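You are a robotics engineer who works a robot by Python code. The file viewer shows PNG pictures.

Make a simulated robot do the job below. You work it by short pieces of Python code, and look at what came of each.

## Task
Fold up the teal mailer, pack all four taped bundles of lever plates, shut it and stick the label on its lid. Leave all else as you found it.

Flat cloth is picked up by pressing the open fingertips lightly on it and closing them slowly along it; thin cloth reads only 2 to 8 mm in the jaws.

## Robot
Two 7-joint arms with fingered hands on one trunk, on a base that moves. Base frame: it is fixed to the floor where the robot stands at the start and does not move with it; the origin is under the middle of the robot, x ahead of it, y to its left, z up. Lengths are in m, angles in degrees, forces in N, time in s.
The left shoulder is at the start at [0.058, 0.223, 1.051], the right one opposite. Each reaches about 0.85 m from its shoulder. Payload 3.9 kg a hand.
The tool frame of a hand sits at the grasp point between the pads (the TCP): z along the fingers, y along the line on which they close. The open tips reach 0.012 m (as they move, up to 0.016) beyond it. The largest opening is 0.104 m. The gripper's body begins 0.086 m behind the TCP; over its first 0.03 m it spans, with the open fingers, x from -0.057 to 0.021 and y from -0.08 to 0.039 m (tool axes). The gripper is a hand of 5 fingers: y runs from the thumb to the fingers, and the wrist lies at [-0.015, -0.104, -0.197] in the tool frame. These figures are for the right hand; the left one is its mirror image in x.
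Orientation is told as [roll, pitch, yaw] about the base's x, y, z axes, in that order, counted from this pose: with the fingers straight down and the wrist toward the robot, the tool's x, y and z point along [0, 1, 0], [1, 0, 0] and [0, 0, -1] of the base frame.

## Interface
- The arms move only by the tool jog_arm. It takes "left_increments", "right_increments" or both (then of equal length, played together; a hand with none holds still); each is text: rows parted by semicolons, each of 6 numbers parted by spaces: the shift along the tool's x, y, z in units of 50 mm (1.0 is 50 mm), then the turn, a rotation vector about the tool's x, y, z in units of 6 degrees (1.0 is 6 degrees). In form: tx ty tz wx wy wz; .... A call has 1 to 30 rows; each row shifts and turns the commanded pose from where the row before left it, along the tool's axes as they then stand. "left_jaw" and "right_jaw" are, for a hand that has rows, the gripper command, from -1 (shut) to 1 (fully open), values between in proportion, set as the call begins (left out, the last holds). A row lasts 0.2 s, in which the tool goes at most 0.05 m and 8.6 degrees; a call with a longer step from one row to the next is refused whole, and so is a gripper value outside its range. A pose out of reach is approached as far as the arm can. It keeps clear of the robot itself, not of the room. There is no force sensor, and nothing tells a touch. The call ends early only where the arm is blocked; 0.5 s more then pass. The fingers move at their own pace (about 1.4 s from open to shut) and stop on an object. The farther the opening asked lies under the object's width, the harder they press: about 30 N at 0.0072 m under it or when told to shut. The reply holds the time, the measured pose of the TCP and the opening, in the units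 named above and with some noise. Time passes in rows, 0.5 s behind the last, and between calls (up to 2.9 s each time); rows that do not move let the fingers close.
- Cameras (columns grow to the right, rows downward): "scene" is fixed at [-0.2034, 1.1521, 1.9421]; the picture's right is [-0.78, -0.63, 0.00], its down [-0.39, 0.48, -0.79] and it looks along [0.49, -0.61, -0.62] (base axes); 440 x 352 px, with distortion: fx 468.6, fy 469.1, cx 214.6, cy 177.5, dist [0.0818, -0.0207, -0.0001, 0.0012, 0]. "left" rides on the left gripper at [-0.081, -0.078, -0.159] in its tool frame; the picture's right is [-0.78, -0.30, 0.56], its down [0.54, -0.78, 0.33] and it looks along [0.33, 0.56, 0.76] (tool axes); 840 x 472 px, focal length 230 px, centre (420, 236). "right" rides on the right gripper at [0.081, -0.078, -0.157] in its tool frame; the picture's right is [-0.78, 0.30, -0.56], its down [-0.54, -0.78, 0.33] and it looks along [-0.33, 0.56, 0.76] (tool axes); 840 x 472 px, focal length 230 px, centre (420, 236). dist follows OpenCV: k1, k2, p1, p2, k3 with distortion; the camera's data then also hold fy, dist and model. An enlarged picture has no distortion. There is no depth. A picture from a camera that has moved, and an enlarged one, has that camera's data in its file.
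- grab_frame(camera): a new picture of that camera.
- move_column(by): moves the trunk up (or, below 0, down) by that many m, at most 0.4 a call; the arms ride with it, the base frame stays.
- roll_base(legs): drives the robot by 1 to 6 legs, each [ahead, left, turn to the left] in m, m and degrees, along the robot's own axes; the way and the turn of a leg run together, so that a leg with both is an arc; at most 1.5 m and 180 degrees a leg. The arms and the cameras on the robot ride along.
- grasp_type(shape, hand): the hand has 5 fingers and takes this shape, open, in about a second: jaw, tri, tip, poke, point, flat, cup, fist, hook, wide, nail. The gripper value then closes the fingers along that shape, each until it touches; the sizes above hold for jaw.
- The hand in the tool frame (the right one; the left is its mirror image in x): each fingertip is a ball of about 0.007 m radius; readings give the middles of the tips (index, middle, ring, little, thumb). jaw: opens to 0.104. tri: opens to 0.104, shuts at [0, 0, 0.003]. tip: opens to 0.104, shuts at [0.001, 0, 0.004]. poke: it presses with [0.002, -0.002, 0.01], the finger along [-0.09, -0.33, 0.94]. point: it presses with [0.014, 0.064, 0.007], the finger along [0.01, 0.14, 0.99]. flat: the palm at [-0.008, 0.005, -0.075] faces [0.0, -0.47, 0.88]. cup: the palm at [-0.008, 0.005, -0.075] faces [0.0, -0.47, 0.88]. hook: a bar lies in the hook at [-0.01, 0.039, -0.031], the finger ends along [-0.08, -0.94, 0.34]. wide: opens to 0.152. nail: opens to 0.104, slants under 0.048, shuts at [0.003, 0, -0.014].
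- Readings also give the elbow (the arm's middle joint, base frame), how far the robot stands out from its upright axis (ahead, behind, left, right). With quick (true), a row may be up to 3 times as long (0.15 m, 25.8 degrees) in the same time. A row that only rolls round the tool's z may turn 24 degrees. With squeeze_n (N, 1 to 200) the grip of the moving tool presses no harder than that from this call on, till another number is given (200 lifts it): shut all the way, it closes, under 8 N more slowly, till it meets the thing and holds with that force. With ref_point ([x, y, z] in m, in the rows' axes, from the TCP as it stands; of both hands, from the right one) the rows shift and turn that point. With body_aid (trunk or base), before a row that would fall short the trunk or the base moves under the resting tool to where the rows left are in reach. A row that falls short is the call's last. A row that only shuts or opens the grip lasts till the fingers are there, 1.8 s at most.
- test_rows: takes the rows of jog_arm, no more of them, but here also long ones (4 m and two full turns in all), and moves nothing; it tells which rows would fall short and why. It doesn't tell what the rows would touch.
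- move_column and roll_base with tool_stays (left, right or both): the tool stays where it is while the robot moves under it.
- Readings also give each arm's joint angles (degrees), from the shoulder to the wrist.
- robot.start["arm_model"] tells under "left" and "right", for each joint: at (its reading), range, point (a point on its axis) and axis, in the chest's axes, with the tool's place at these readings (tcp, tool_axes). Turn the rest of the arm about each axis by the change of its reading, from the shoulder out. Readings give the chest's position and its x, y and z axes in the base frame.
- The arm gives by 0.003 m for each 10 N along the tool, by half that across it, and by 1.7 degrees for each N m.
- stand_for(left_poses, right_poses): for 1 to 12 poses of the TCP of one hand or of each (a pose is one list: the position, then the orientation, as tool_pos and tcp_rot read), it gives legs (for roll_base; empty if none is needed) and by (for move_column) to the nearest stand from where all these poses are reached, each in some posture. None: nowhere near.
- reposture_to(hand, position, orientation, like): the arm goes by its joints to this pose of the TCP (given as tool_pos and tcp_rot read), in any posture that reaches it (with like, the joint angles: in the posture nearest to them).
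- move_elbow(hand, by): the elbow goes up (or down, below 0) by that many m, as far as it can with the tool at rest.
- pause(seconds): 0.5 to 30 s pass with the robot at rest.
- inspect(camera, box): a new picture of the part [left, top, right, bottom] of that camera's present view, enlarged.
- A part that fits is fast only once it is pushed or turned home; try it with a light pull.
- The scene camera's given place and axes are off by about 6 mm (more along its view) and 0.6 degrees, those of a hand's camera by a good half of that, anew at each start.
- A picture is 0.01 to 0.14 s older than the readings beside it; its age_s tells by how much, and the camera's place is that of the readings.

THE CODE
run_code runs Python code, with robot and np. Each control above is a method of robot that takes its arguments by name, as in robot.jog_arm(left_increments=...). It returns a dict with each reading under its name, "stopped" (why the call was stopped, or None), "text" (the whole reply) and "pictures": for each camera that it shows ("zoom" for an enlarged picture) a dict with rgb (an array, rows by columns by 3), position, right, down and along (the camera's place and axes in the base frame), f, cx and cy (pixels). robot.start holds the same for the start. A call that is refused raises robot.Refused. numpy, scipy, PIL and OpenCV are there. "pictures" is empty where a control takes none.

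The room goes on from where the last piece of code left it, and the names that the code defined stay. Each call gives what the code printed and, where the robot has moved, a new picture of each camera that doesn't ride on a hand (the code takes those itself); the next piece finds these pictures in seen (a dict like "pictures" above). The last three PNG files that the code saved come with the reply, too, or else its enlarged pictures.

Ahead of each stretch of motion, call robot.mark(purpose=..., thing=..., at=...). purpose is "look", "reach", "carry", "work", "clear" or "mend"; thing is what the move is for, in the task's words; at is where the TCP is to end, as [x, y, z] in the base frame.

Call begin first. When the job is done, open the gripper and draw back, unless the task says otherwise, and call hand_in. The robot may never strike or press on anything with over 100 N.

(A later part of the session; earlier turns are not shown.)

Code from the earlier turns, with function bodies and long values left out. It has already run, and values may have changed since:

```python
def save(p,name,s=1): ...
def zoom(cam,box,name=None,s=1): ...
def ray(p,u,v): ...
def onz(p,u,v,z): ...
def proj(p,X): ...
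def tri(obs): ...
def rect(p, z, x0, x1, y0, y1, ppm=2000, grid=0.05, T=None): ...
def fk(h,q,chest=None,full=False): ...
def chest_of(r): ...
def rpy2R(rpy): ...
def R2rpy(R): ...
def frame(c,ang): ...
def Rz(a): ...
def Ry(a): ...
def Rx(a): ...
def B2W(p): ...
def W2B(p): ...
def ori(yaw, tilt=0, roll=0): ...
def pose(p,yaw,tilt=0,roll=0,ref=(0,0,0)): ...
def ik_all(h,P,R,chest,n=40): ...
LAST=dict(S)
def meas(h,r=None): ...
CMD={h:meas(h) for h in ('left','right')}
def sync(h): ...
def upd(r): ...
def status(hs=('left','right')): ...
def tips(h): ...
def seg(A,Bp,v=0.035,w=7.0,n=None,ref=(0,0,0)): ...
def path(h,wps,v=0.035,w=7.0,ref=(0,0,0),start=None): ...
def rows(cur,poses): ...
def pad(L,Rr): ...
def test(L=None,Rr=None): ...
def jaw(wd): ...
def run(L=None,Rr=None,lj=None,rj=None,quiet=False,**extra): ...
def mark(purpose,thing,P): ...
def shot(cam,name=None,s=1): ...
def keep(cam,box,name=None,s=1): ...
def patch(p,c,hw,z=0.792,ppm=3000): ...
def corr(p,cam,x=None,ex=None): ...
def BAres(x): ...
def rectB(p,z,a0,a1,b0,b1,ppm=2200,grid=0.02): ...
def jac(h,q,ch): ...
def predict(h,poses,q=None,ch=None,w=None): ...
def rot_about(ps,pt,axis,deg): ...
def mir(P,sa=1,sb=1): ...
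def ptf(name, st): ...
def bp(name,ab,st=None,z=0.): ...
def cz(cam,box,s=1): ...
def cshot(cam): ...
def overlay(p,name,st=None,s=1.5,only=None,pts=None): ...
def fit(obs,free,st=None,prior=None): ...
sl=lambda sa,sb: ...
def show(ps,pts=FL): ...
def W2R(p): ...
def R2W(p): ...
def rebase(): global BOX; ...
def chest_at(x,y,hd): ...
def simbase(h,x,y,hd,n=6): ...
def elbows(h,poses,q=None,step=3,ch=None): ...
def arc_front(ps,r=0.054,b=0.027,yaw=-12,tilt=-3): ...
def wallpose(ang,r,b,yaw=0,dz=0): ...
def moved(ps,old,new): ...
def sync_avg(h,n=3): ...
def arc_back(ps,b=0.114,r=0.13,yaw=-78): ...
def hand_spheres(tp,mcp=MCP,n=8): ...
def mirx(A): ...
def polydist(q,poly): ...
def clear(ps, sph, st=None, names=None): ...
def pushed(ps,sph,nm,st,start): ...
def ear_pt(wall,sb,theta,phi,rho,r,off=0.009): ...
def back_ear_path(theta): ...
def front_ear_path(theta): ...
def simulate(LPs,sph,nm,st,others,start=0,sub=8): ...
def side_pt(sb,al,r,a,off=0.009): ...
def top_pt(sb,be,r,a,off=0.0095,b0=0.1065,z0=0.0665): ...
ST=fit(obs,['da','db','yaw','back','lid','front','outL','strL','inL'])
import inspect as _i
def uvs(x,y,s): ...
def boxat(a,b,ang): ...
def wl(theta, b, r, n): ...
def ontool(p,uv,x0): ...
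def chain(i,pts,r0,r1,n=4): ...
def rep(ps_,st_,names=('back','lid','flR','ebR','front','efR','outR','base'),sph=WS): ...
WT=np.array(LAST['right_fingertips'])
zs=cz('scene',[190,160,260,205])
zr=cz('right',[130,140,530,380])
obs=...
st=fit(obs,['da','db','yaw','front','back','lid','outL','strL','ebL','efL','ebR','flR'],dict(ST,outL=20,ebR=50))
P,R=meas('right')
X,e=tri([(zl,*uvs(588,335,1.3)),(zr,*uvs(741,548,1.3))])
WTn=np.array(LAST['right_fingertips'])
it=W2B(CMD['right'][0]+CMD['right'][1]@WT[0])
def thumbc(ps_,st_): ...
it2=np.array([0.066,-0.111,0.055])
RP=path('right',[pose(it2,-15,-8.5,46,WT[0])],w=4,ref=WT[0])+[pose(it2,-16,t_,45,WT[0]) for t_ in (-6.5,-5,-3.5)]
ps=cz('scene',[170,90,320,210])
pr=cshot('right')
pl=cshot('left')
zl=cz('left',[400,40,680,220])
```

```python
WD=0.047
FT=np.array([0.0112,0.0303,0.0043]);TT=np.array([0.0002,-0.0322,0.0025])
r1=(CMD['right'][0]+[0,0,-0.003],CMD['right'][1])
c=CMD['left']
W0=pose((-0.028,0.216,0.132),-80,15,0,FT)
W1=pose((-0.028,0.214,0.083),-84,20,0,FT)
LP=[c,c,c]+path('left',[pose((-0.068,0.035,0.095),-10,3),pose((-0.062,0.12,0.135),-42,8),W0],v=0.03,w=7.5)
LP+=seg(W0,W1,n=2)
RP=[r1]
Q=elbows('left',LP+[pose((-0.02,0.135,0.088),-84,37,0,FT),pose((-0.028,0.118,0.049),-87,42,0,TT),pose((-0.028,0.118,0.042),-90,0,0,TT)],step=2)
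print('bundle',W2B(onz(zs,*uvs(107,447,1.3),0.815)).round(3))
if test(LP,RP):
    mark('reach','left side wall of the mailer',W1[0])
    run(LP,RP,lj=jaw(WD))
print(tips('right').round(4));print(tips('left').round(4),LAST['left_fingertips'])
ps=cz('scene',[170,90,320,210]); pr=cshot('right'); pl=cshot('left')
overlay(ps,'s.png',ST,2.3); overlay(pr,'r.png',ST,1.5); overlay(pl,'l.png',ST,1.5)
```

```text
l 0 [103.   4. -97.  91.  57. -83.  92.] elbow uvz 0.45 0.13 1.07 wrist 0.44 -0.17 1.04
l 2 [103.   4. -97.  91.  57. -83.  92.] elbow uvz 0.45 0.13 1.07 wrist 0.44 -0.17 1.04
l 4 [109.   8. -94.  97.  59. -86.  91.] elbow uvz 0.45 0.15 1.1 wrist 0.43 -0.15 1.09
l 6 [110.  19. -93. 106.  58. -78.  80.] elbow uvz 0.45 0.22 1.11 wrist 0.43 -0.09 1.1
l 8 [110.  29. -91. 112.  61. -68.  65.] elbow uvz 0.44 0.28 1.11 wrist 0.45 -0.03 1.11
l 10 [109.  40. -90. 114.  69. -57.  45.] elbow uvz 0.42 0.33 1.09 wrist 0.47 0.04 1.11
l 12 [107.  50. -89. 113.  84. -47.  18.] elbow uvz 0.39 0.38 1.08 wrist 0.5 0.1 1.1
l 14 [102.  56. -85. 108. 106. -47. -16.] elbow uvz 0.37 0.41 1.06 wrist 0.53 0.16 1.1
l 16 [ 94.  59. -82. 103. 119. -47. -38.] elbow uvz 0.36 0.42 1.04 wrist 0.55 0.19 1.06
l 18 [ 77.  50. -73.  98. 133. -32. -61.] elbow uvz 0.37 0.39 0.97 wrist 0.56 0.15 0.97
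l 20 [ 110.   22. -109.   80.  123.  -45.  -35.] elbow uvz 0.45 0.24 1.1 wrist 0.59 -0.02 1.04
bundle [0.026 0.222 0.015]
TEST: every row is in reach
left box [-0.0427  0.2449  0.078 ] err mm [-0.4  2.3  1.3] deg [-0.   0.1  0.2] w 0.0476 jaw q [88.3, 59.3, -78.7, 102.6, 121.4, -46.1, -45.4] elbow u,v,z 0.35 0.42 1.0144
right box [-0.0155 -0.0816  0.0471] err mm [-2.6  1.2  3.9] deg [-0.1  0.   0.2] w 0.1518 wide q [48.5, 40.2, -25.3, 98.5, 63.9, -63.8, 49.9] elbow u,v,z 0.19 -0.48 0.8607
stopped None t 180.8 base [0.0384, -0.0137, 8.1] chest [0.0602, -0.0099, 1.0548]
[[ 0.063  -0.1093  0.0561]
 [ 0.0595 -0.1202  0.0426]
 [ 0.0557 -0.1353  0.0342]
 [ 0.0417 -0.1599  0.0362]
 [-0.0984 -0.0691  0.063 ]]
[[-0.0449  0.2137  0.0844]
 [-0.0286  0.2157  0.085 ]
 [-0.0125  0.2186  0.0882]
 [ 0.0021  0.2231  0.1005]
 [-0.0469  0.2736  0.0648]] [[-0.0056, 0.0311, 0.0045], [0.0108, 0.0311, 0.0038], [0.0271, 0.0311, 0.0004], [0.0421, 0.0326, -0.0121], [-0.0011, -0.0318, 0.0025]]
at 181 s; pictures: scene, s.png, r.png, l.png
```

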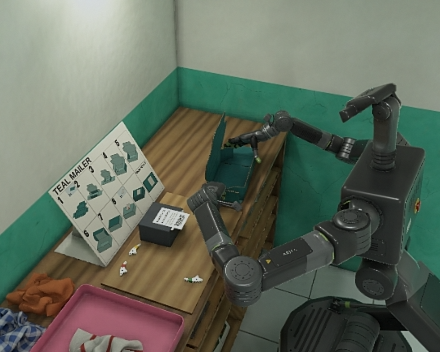

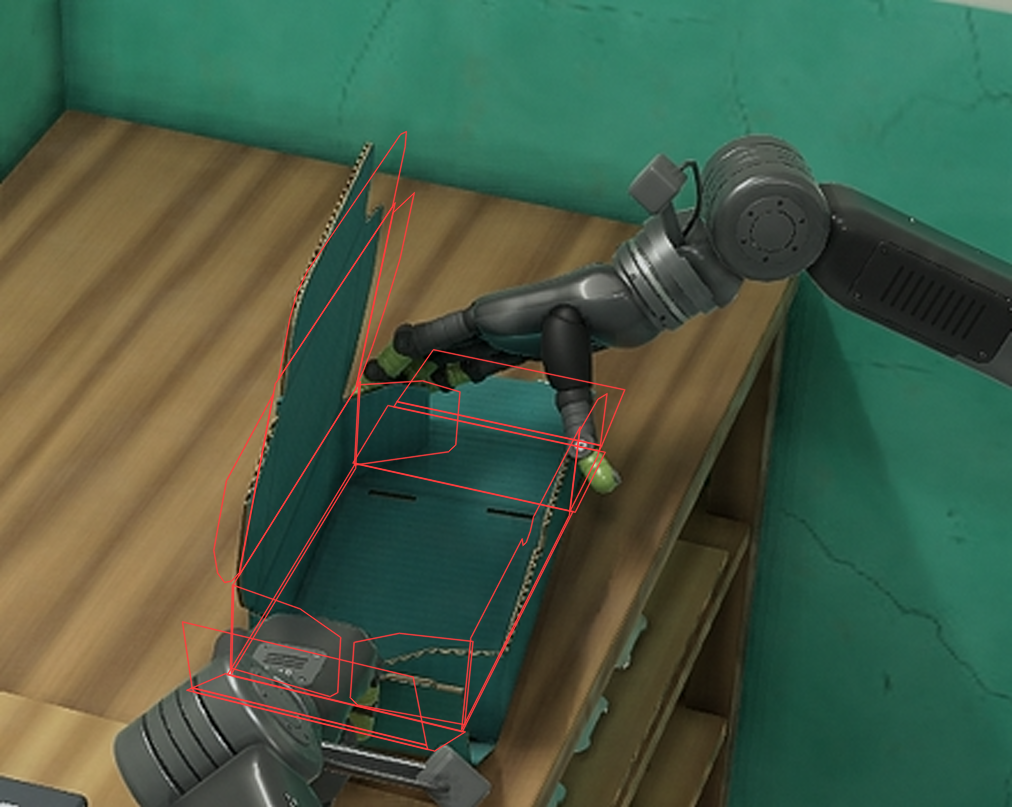

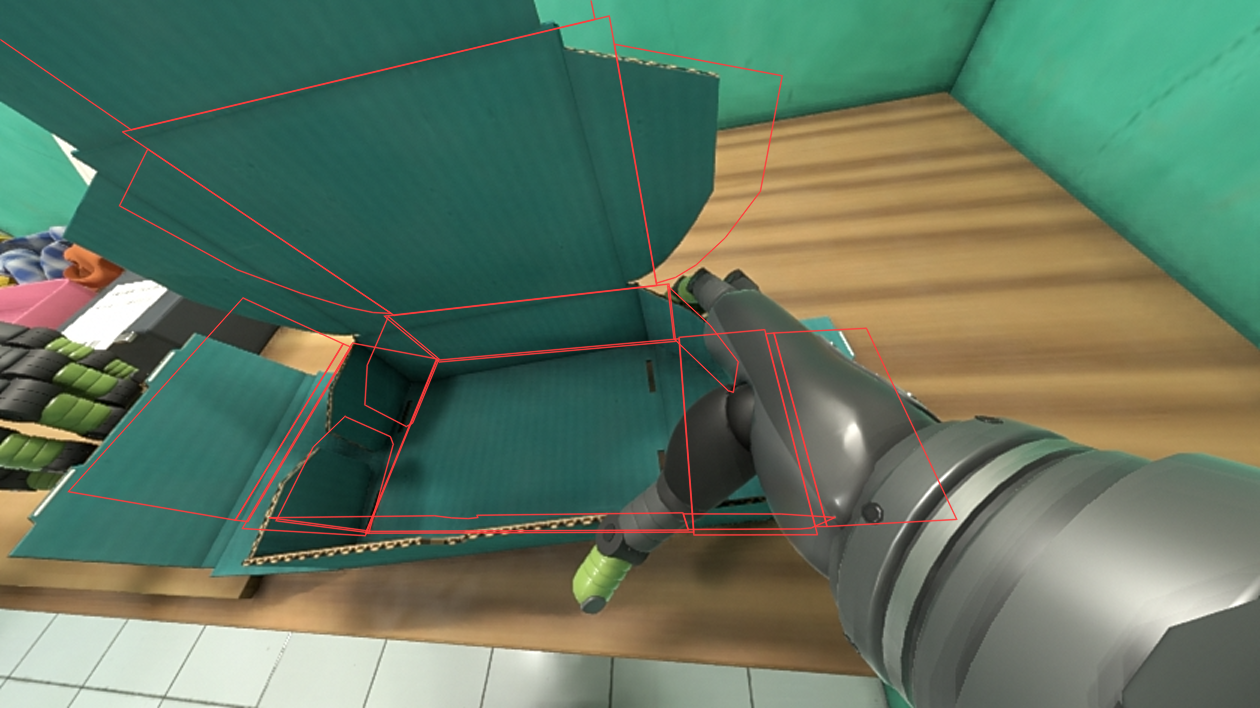

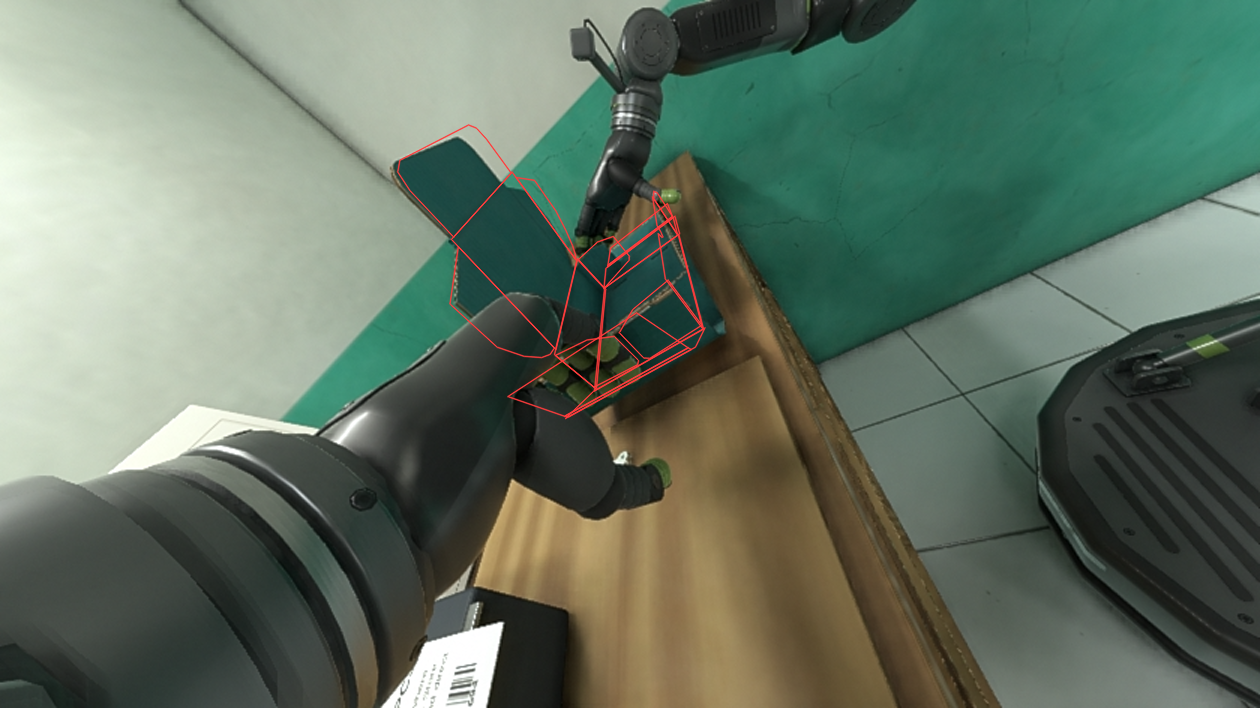

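```python
obs=[(pr,'base',(0.0368,-0.1018),uvs(651,376,1.5)),(pr,'back',(0.1325,0.1055),uvs(352,340,1.5)),(pr,'base',(0.0695,0.1055),uvs(412,381,1.5)),(pr,'back',(0.1325,-0.1055),uvs(640,288,1.5)),(pr,'base',(0.0695,-0.1055),uvs(647,345,1.5)),(pr,'inL',(0.064,0.2445),uvs(195,334,1.5)),(pr,'inL',(-0.064,0.2445),uvs(9,556,1.5)),(pr,'outL',(-0.071,0.1745),uvs(212,576,1.5)),(pr,'front',(-0.1355,0.1055),uvs(247,563,1.5)),
(pr,'inR',(0.064,-0.2445),uvs(828,318,1.5)),(pr,'flR',(0.243,-0.1535),uvs(719,76,1.5)),(pr,'flR',(0.195,-0.1535),uvs(714,190,1.5)),(pr,'flL',(0.243,0.1535),uvs(64,238,1.5)),(pr,'lid',(0.27,-0.0975),uvs(560,24,1.5)),
(ps,'base',(0.0368,-0.1018),uvs(392,495,2.3)),(ps,'base',(-0.0368,-0.1018),uvs(510,513,2.3)),(ps,'front',(-0.1355,0.1055),uvs(505,651,2.3)),(ps,'back',(0.1325,-0.1055),uvs(355,393,2.3)),(ps,'inL',(-0.064,0.2445),uvs(464,689,2.3)),(ps,'ebR',(0.117,-0.1705),uvs(429,392,2.3)),(ps,'efL',(-0.117,0.1705),uvs(385,663,2.3))]
st=fit(obs,['da','db','yaw','front','back','lid','outL','strL','efL','ebR'])
zs=cz('scene',[205,130,275,186]); save(zs,'zs.png',2.3)
overlay(pr,'r.png',st,1.5); overlay(ps,'s.png',st,2.3)
```

```text
{'da': -0.0095, 'db': 0.0121, 'yaw': 5.7, 'front': 87.3, 'back': 91.7, 'lid': 4.9, 'outL': 28.1, 'strL': 38.2, 'efL': 81.7, 'ebR': 39.4} res mm [0.9 1.2 0.5 0.4 5.  2.2 0.6 2.3 5.6 3.  2.1 1.9 6.4 1.9 0.2 1.  0.7 6.1 1.3 2.8 0.8]
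at 181 s; pictures: zs.png, r.png, s.png
```

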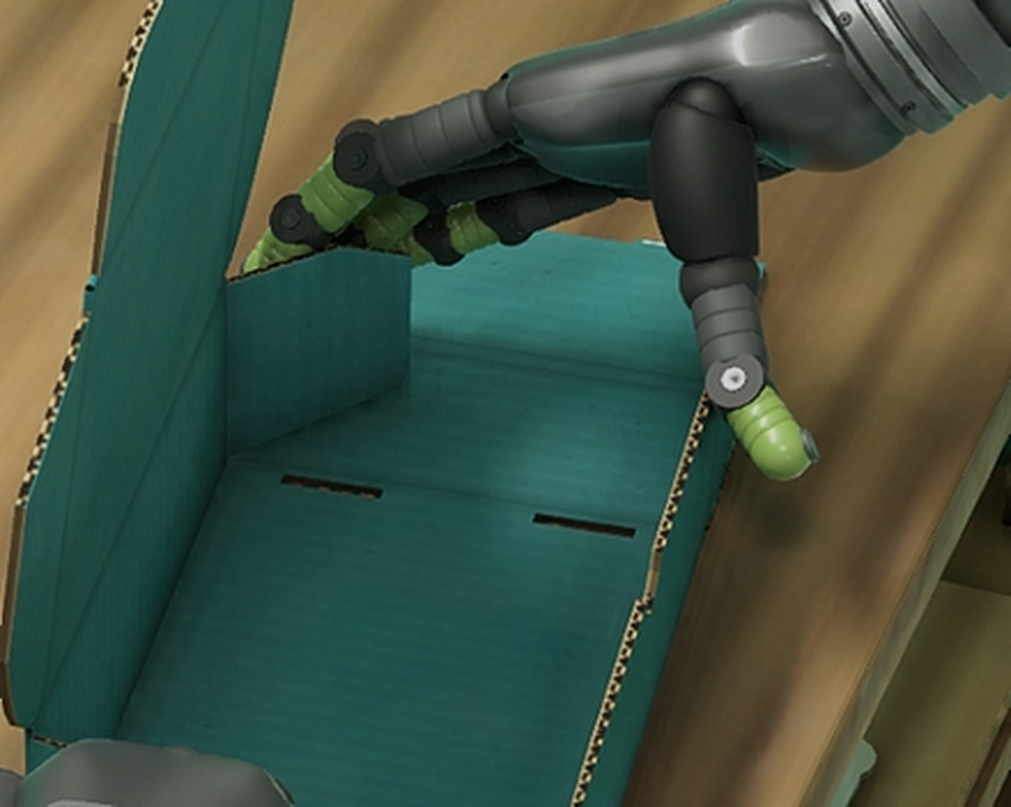

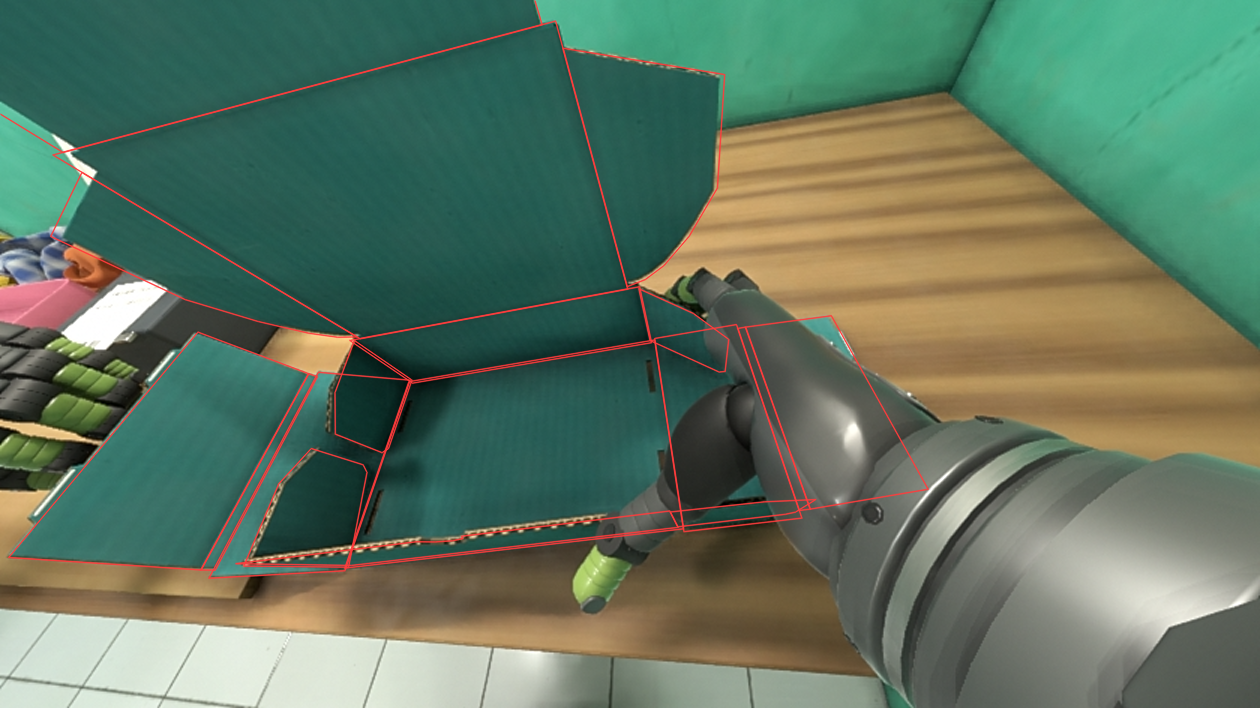

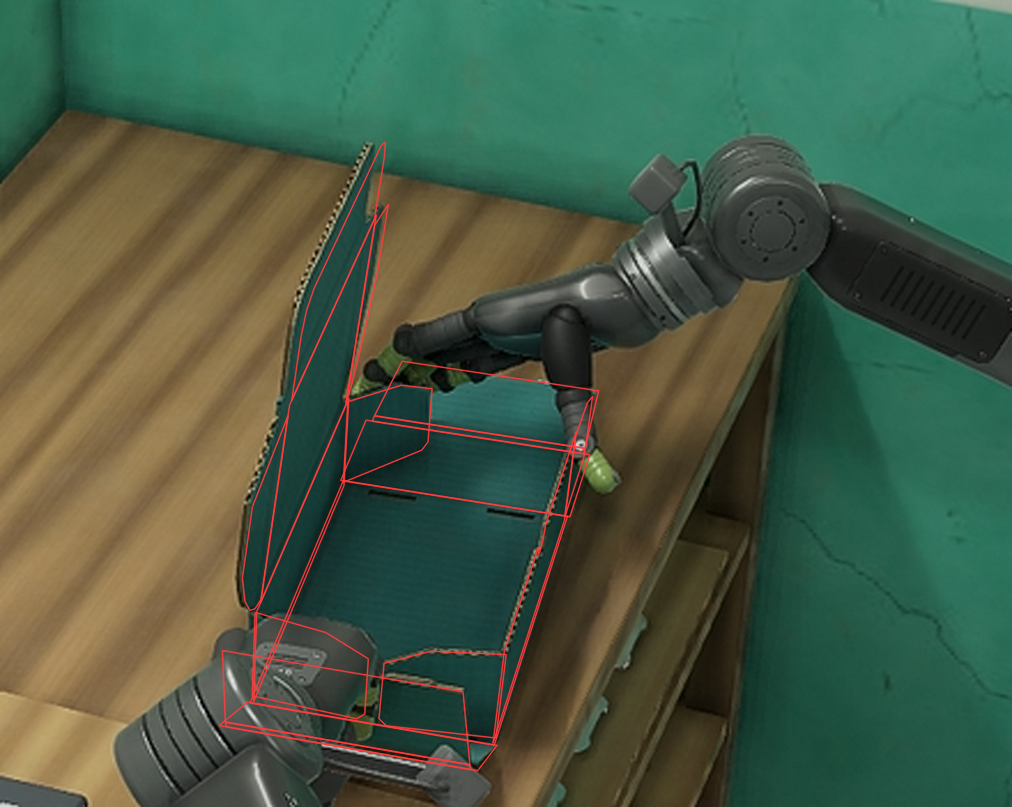

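```python
ST.update(st);ST.update(back=90);rebase()
print(tips('left').round(4),tips('right').round(4))
FT=np.array([0.0108,0.0311,0.0038]);TT=np.array([-0.0005,-0.0318,0.0025])
wp=[pose((-0.008,0.175,0.085),-88,28,0,FT),pose((-0.010,0.135,0.088),-89,37,0,FT),pose((-0.012,0.102,0.089),-90,42,0,FT),pose((-0.024,0.1195,0.048),-90,42,0,TT)]
LP=path('left',wp[:2],v=0.02,w=5,ref=FT)+path('left',wp[2:],v=0.012,ref=FT,start=wp[1])
Q=elbows('left',LP,step=3)
if test(LP):
    mark('work','left side wall of the mailer',LP[-1][0])
    run(LP)
status(['right']);print(tips('left').round(4),tips('right').round(4))
ST.update(outL=90,strL=35,inL=33,efL=90,ebL=90)
ps=cz('scene',[170,90,320,210]); pr=cshot('right'); pl=cshot('left')
overlay(ps,'s.png',ST,2.3); overlay(pr,'r.png',ST,1.5); overlay(pl,'l.png',ST,1.5)
```

```text
box in room [-0.0366  0.1153  0.    ] 6.7
[[-0.0151  0.2041  0.0844]
 [ 0.0013  0.2045  0.085 ]
 [ 0.0176  0.2058  0.0882]
 [ 0.0326  0.2088  0.1005]
 [-0.0111  0.264   0.0648]] [[ 0.06   -0.1281  0.0561]
 [ 0.0554 -0.1386  0.0426]
 [ 0.0501 -0.1532  0.0342]
 [ 0.0338 -0.1763  0.0362]
 [-0.0966 -0.0719  0.063 ]]
l 0 [ 86.  58. -78. 103. 122. -41. -46.] elbow uvz 0.35 0.42 1.01 wrist 0.55 0.19 1.01
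l 3 [ 78.  55. -74. 103. 128. -32. -54.] elbow uvz 0.36 0.41 0.98 wrist 0.54 0.17 0.98
l 6 [ 72.  49. -70. 101. 132. -29. -62.] elbow uvz 0.37 0.39 0.95 wrist 0.55 0.14 0.95
l 9 [ 73.  44. -71.  98. 131. -27. -62.] elbow uvz 0.38 0.36 0.94 wrist 0.55 0.11 0.95
l 10 [ 73.  43. -72.  98. 130. -26. -61.] elbow uvz 0.39 0.36 0.94 wrist 0.55 0.1 0.95
TEST: every row is in reach
left box [-0.0247  0.1002  0.0729] err mm [-1.2  2.7  1.8] deg [-0.1 -0.   0.1] w 0.0479 jaw q [73.3, 43.9, -71.7, 98.4, 130.9, -26.0, -61.2] elbow u,v,z 0.38 0.36 0.9454
stopped None t 183.5 base [0.0384, -0.0137, 8.1] chest [0.0607, -0.01, 1.057]
right box [-0.0154 -0.0929  0.0466] err mm [-2.5  1.2  3.4] deg [-0.1  0.1  0.2] w 0.1519 wide q [48.4, 40.1, -25.4, 98.3, 63.8, -63.6, 49.9] elbow u,v,z 0.19 -0.48 0.8629
stopped None t 183.5 base [0.0384, -0.0137, 8.1] chest [0.0607, -0.01, 1.057]
[[-0.0303  0.0741  0.0904]
 [-0.0129  0.0754  0.09  ]
 [ 0.0024  0.0769  0.0935]
 [ 0.0174  0.0842  0.1037]
 [-0.0259  0.1221  0.0497]] [[ 0.0597 -0.1292  0.0563]
 [ 0.0554 -0.1388  0.042 ]
 [ 0.0501 -0.1534  0.0336]
 [ 0.0338 -0.1765  0.0355]
 [-0.0966 -0.0721  0.0626]]
at 184 s; pictures: scene, s.png, r.png, l.png
```

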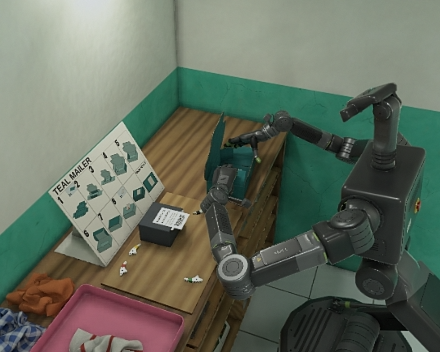

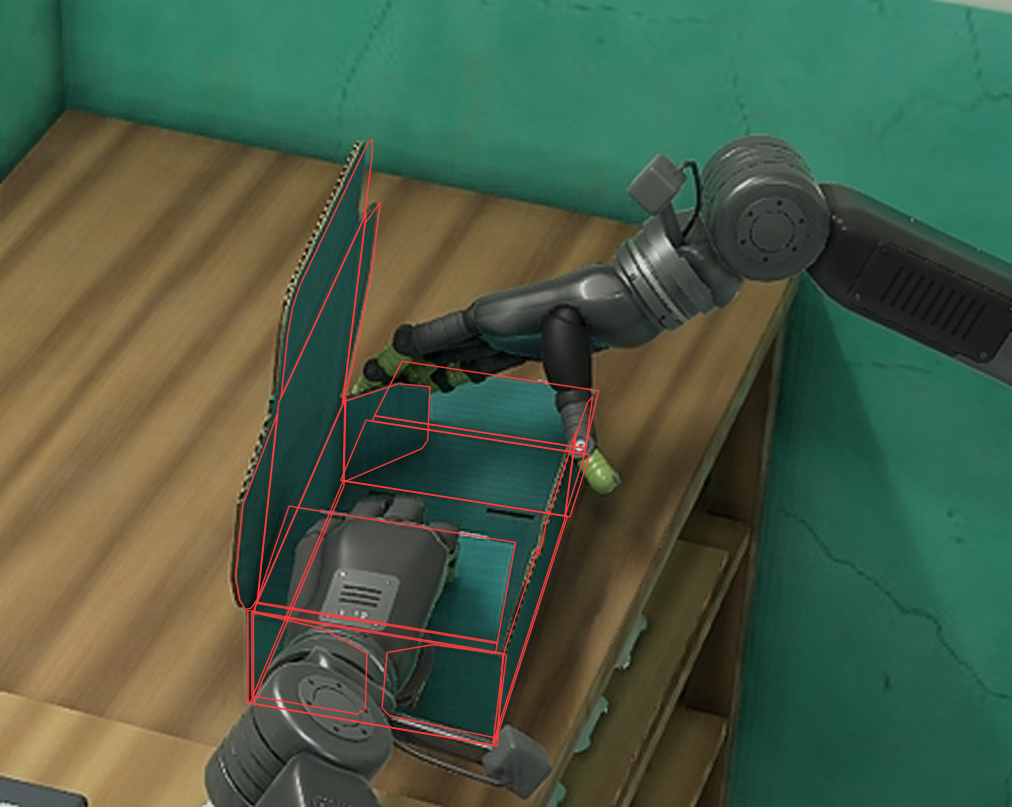

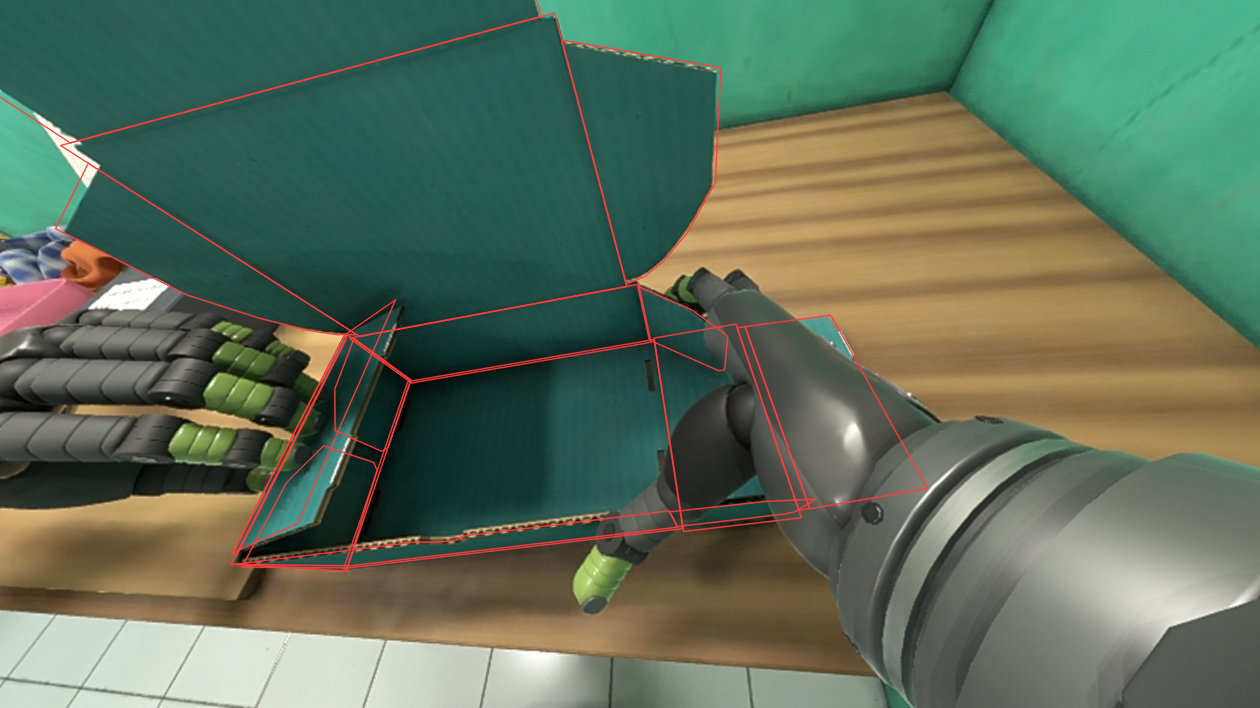

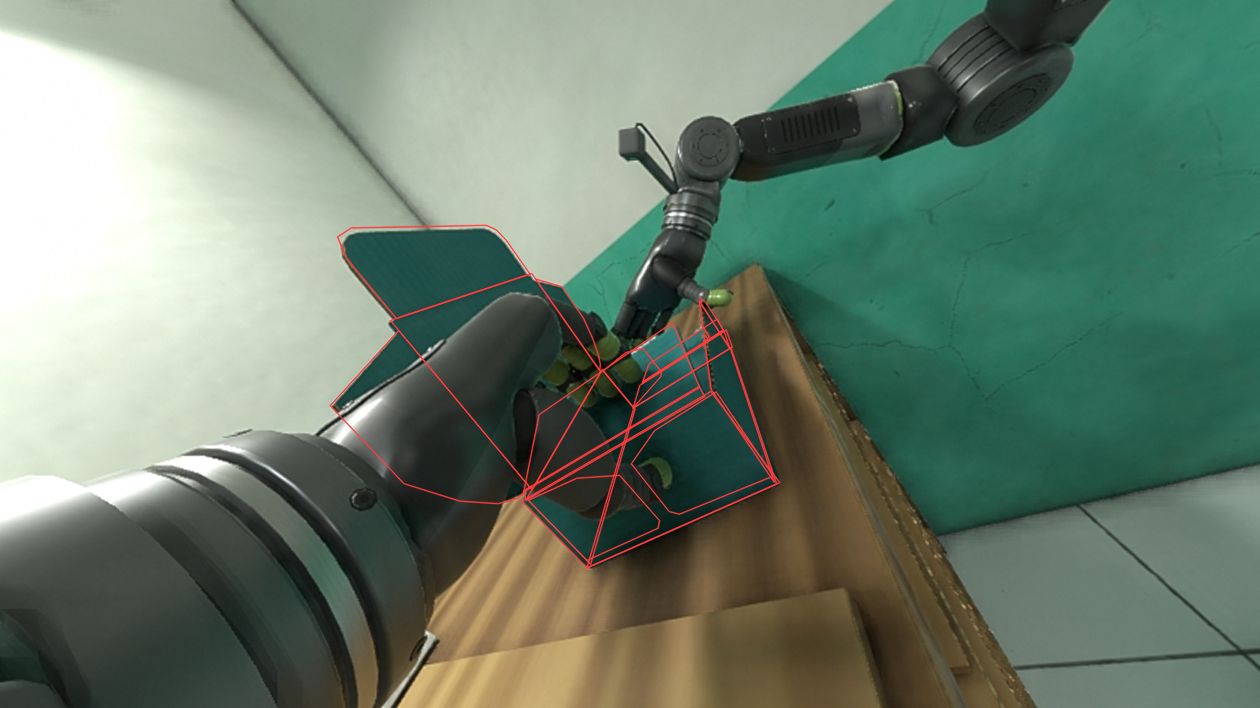

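```python
LP=[pose((-0.025,b_,z_),-90,t_,0,TT) for b_,z_,t_ in ((0.1175,0.047,36),(0.1165,0.0465,30),(0.1165,0.046,24),(0.1165,0.045,18),(0.117,0.044,12),(0.118,0.043,6),(0.121,0.041,1),(0.123,0.040,0))]
if test(LP):
    mark('work','left inner wall of the mailer',LP[-1][0])
    r=run(LP)
status(['right']);print(tips('left').round(4),tips('right').round(4))
ST.update(outL=90,strL=68,inL=66)
ps=cz('scene',[170,90,320,210]); pr=cshot('right'); pl=cshot('left')
overlay(ps,'s.png',ST,2.3); overlay(pr,'r.png',ST,1.5); overlay(pl,'l.png',ST,1.5)
```

```text
TEST: every row is in reach
left box [-0.027   0.0931  0.0442] err mm [-2.5  1.9  1.7] deg [ 0.1 -0.1  0.2] w 0.0478 jaw q [109.4, 27.3, -105.3, 90.0, 110.0, -43.5, -18.6] elbow u,v,z 0.44 0.27 1.0963
stopped None t 185.8 base [0.0384, -0.0137, 8.1] chest [0.0607, -0.0103, 1.0553]
right box [-0.0141 -0.0926  0.0455] err mm [-1.3  1.5  2.3] deg [-0.1  0.  -0. ] w 0.1511 wide q [48.4, 40.1, -25.4, 98.5, 63.7, -63.6, 50.0] elbow u,v,z 0.19 -0.48 0.8629
stopped None t 185.8 base [0.0384, -0.0137, 8.1] chest [0.0607, -0.0103, 1.0553]
[[-0.0324  0.062   0.0396]
 [-0.0153  0.0623  0.0402]
 [ 0.0003  0.0621  0.0438]
 [ 0.0153  0.0606  0.0563]
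 [-0.0282  0.1249  0.0418]] [[ 0.0617 -0.129   0.0547]
 [ 0.0565 -0.1387  0.041 ]
 [ 0.0512 -0.1533  0.0326]
 [ 0.0348 -0.1764  0.0346]
 [-0.0946 -0.0725  0.0607]]
at 186 s; pictures: scene, s.png, r.png, l.png
```

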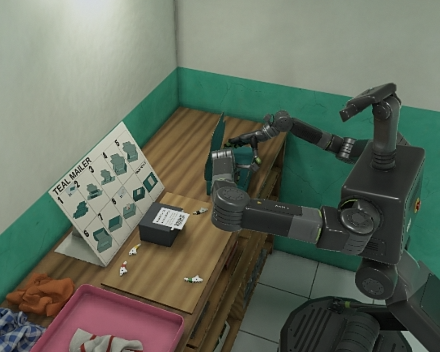

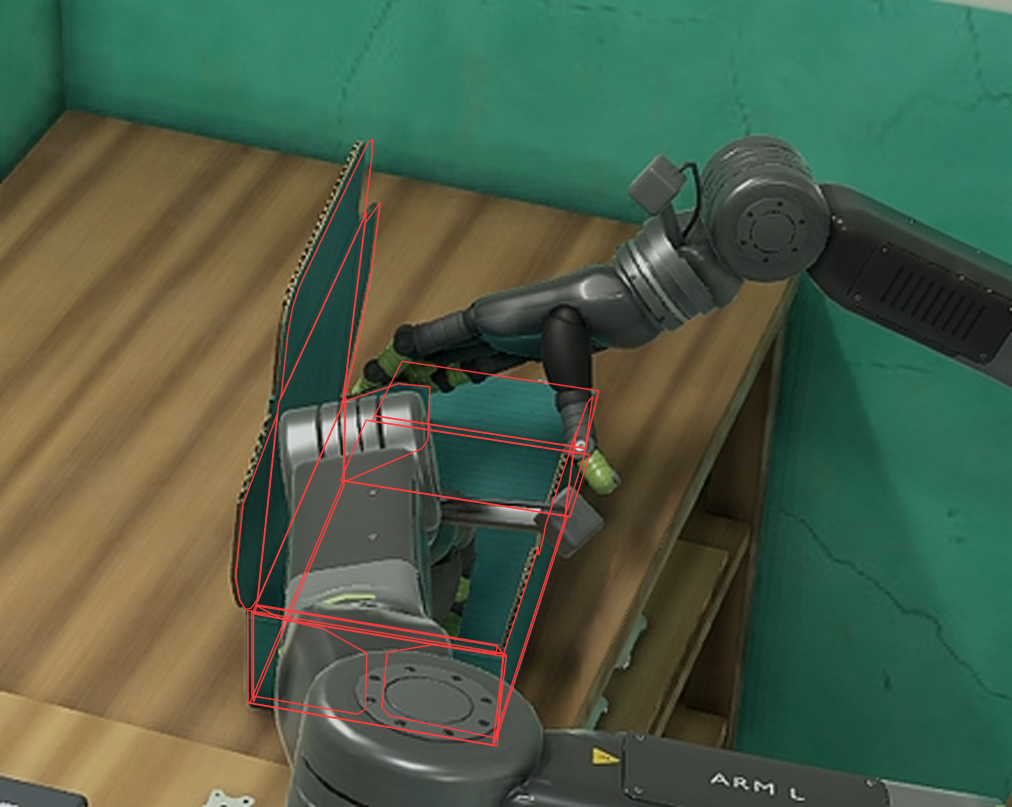

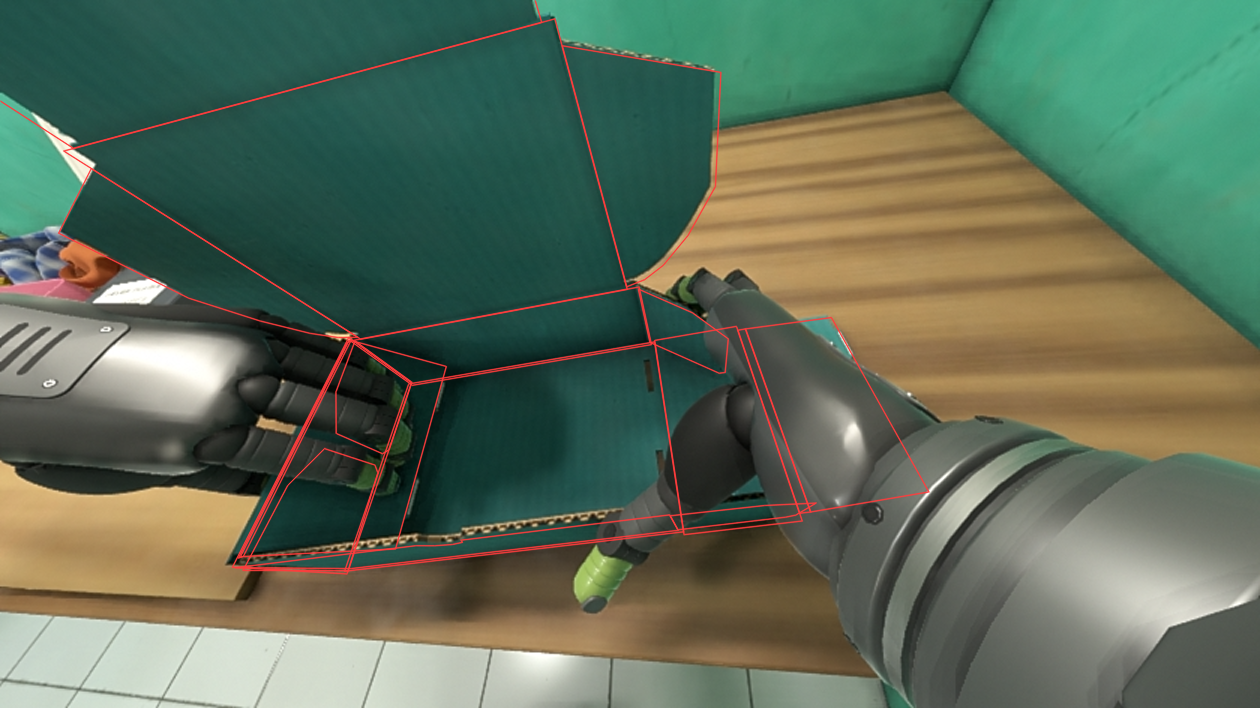

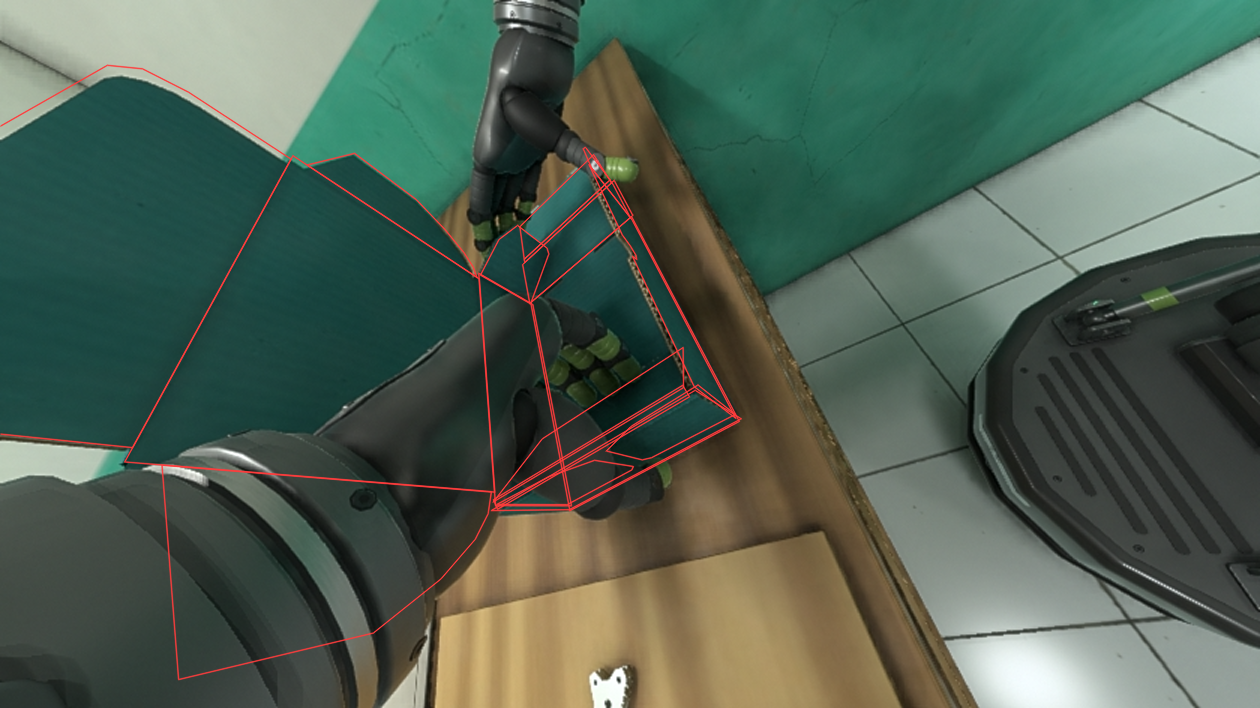

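```python
LP=[pose((-0.0245,b_,z_),-90,0) for b_,z_ in ((0.096,0.042),(0.100,0.041),(0.1035,0.040),(0.1035,0.039),(0.1035,0.038),(0.1035,0.038),(0.1035,0.038))]
mark('work','left inner wall of the mailer',LP[-1][0])
r=run(LP,lj=-1,squeeze_n=20)
print(r['text'])
status(['right']);print(tips('left').round(4),tips('right').round(4))
ST.update(outL=90,strL=90,inL=90)
ps=cz('scene',[170,90,320,210]); pr=cshot('right'); pl=cshot('left')
zr=cz('right',[130,190,400,400]); overlay(zr,'zr.png',ST,1.3)
save(zr,'zr0.png',1.3); overlay(pl,'l.png',ST,1.5)
```

```text
left box [-0.0258  0.1045  0.0405] err mm [-1.3  1.   2.5] deg [ 0.1 -0.1  0.2] w 0.0341 jaw q [109.0, 29.3, -105.3, 91.5, 109.5, -43.4, -19.2] elbow u,v,z 0.44 0.28 1.0936
stopped None t 187.7 base [0.0384, -0.0137, 8.1] chest [0.0611, -0.01, 1.0552]
time_s: 187.7
left_tool_pos: [0.5647, 0.074, 0.8405]
left_tcp_rot: [0.1, 0.1, -65.4]
left_gripper_width: 0.0341
left_shape: jaw
left_fingertips: [[-0.006, 0.0268, 0.0043], [0.0107, 0.0284, 0.0037], [0.0272, 0.0237, 0.0002], [0.0435, 0.0259, -0.0123], [0.0002, -0.0178, 0.0023]]
left_joint angles: [109.0, 29.3, -105.3, 91.5, 109.5, -43.4, -19.2]
left_elbow: [0.3351, 0.3966, 1.0936]
right_tool_pos: [0.6574, -0.1013, 0.8448]
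right_tcp_rot: [44.9, 3.4, 2.6]
right_gripper_width: 0.1512
right_shape: wide
right_fingertips: [[0.006, 0.0832, -0.0142], [-0.0114, 0.0828, -0.0122], [-0.0283, 0.0838, -0.0172], [-0.0467, 0.077, -0.0377], [0.001, -0.0833, -0.015]]
right_joint angles: [48.3, 40.2, -25.3, 98.4, 63.7, -63.4, 49.9]
right_elbow: [0.3306, -0.406, 0.8613]
left joints allow a turn about the tool's z of: [130.0, -200.0]
trunk travel left (down, up): [-0.175, 0.216]
robot x, y, heading: [0.0384, -0.0137, 8.1]
stands out: [0.693, 0.423, 0.439, 0.507]
chest position: [0.0611, -0.01, 1.0552]
chest axes: [[0.9755, 0.14, -0.1699], [-0.1419, 0.9899, 0.0006], [0.1682, 0.0235, 0.9855]]
right box [-0.0137 -0.0934  0.0448] err mm [-0.9  0.7  1.6] deg [-0.1 -0.1 -0. ] w 0.1512 wide q [48.3, 40.2, -25.3, 98.4, 63.7, -63.4, 49.9] elbow u,v,z 0.19 -0.49 0.8613
stopped None t 187.7 base [0.0384, -0.0137, 8.1] chest [0.0611, -0.01, 1.0552]
[[-0.0317  0.0777  0.0361]
 [-0.015   0.0762  0.0368]
 [ 0.0015  0.0809  0.0403]
 [ 0.0178  0.0788  0.0528]
 [-0.0257  0.1223  0.0382]] [[ 0.062  -0.1299  0.0541]
 [ 0.0569 -0.1396  0.0405]
 [ 0.0516 -0.1541  0.0321]
 [ 0.0352 -0.1772  0.034 ]
 [-0.094  -0.072   0.0611]]
at 188 s; pictures: scene, zr.png, zr0.png, l.png
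```

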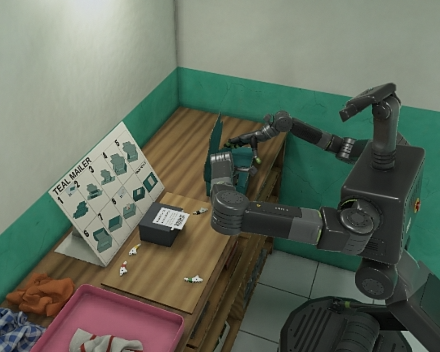

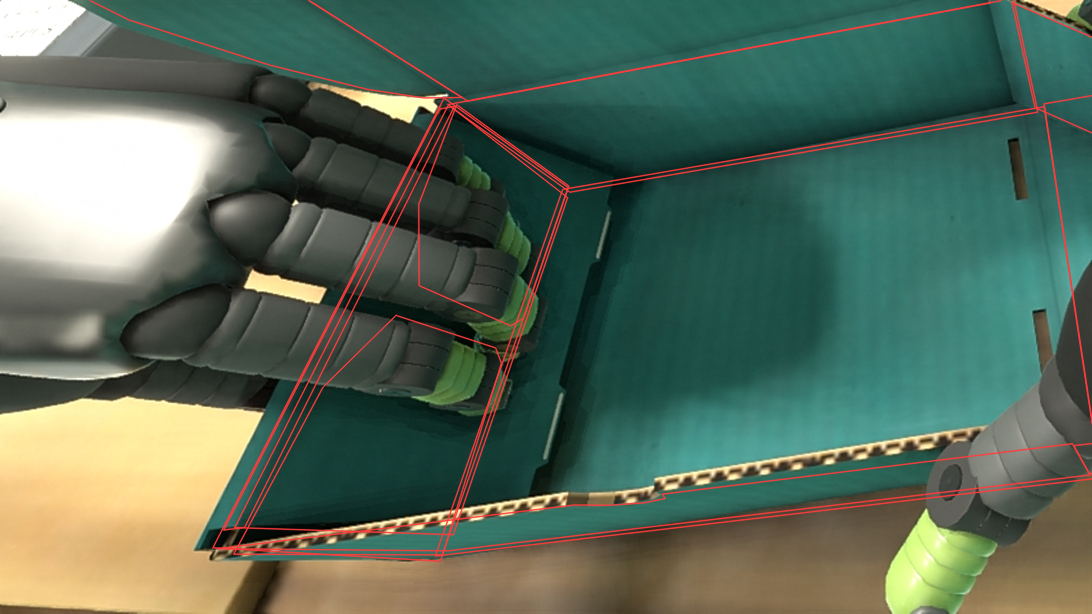

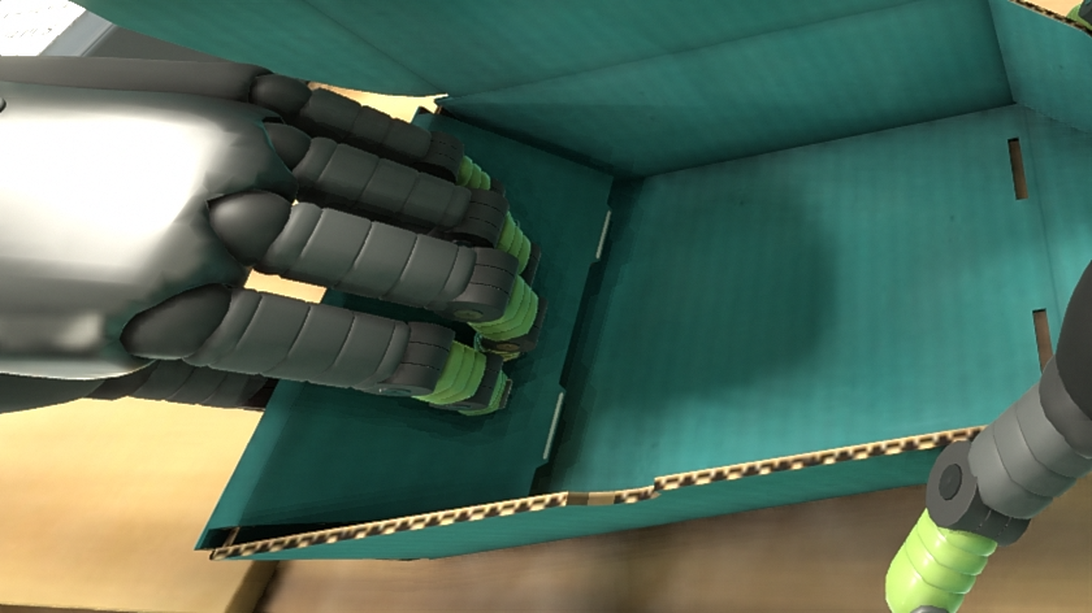

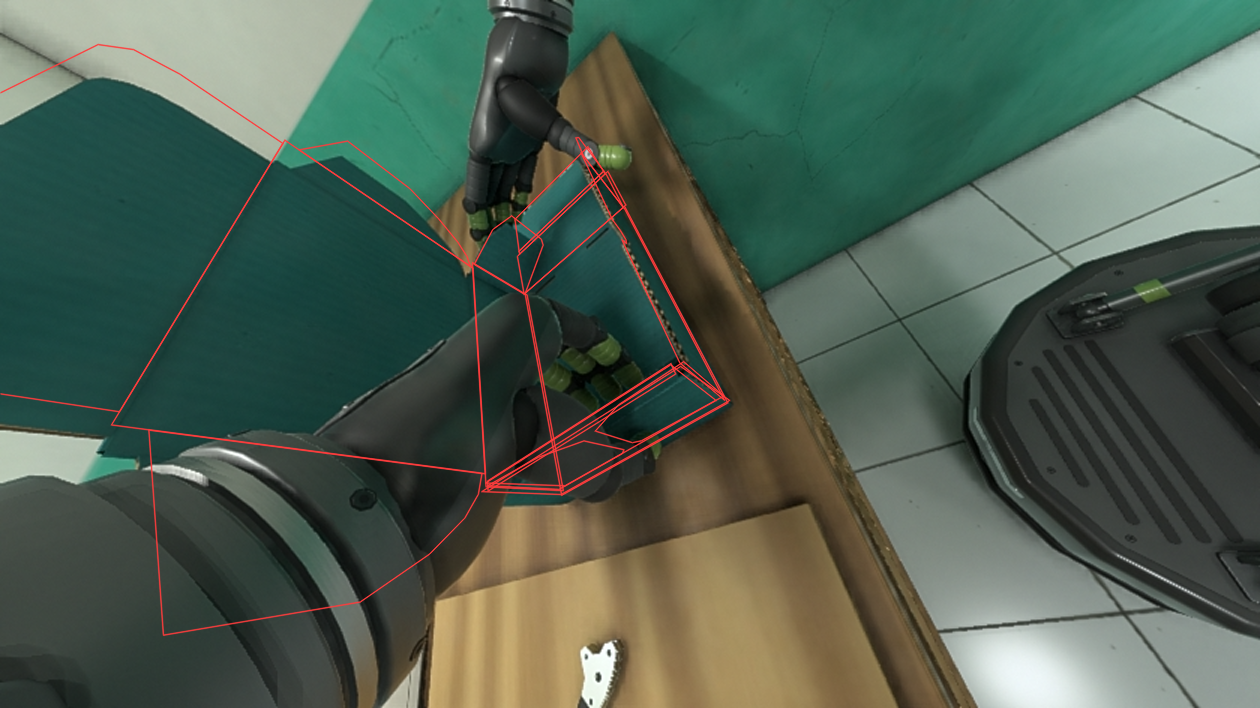

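```python
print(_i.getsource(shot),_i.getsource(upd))
pr=cshot('right');status();print(LAST['left_fingertips'])
zr=cz('right',[130,190,400,400]);zr2=cz('right',[140,340,220,390]);save(zr2,'zr2.png',1.2)
zl=cz('left',[420,210,500,290]);save(zl,'zl.png',1.2)
obs=[(zr,'base',(0.0368,-0.1018),uvs(1017,168,1.3)),(zr,'base',(0.0695,-0.1055),uvs(1015,105,1.3)),(zr,'back',(0.1325,0.1055),uvs(441,109,1.3)),(zr,'front',(-0.1355,0.1055),uvs(213,556,1.3)),(zr,'outL',(-0.071,0.1745),uvs(196,549,1.3)),(zr,'inL',(0.064,0.2445),uvs(612,177,1.3)),(zr,'inL',(0.0368,0.2475),uvs(604,235,1.3)),(zr,'inL',(-0.0368,0.2475),uvs(555,426,1.3)),(zr,'front',(-0.125,0),uvs(590,497,1.3)),
(pl,'flR',(0.243,-0.1535),uvs(343,157,1.5)),(pl,'base',(-0.0695,0.1085),uvs(729,403,1.5)),(pl,'outL',(-0.071,0.1745),uvs(687,377,1.5)),(pl,'base',(-0.0368,-0.1018),uvs(597,239,1.5))]
st=fit(obs,['da','db','yaw','front','back','outL','strL','inL'],dict(ST,strL=75,inL=75))
overlay(zr,'zr.png',st,1.3)
```

```text
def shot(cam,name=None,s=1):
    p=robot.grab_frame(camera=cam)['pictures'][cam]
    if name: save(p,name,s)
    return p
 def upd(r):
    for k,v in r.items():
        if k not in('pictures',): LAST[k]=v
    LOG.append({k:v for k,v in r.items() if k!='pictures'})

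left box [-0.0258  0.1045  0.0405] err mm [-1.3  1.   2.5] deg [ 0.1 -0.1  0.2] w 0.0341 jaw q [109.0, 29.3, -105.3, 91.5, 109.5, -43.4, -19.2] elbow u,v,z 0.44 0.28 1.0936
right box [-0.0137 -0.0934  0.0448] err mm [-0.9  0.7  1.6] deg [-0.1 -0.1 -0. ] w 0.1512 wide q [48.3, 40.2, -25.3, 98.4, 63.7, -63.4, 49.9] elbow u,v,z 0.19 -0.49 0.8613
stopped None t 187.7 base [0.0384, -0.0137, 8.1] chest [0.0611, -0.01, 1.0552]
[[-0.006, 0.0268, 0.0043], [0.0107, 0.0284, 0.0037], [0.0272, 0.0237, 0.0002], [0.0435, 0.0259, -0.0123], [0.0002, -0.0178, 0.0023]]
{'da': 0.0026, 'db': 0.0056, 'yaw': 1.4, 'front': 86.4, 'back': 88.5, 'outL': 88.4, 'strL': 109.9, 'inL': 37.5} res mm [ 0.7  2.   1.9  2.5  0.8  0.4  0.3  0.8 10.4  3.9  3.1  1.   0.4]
at 188 s; pictures: zr2.png, zl.png, zr.png
```

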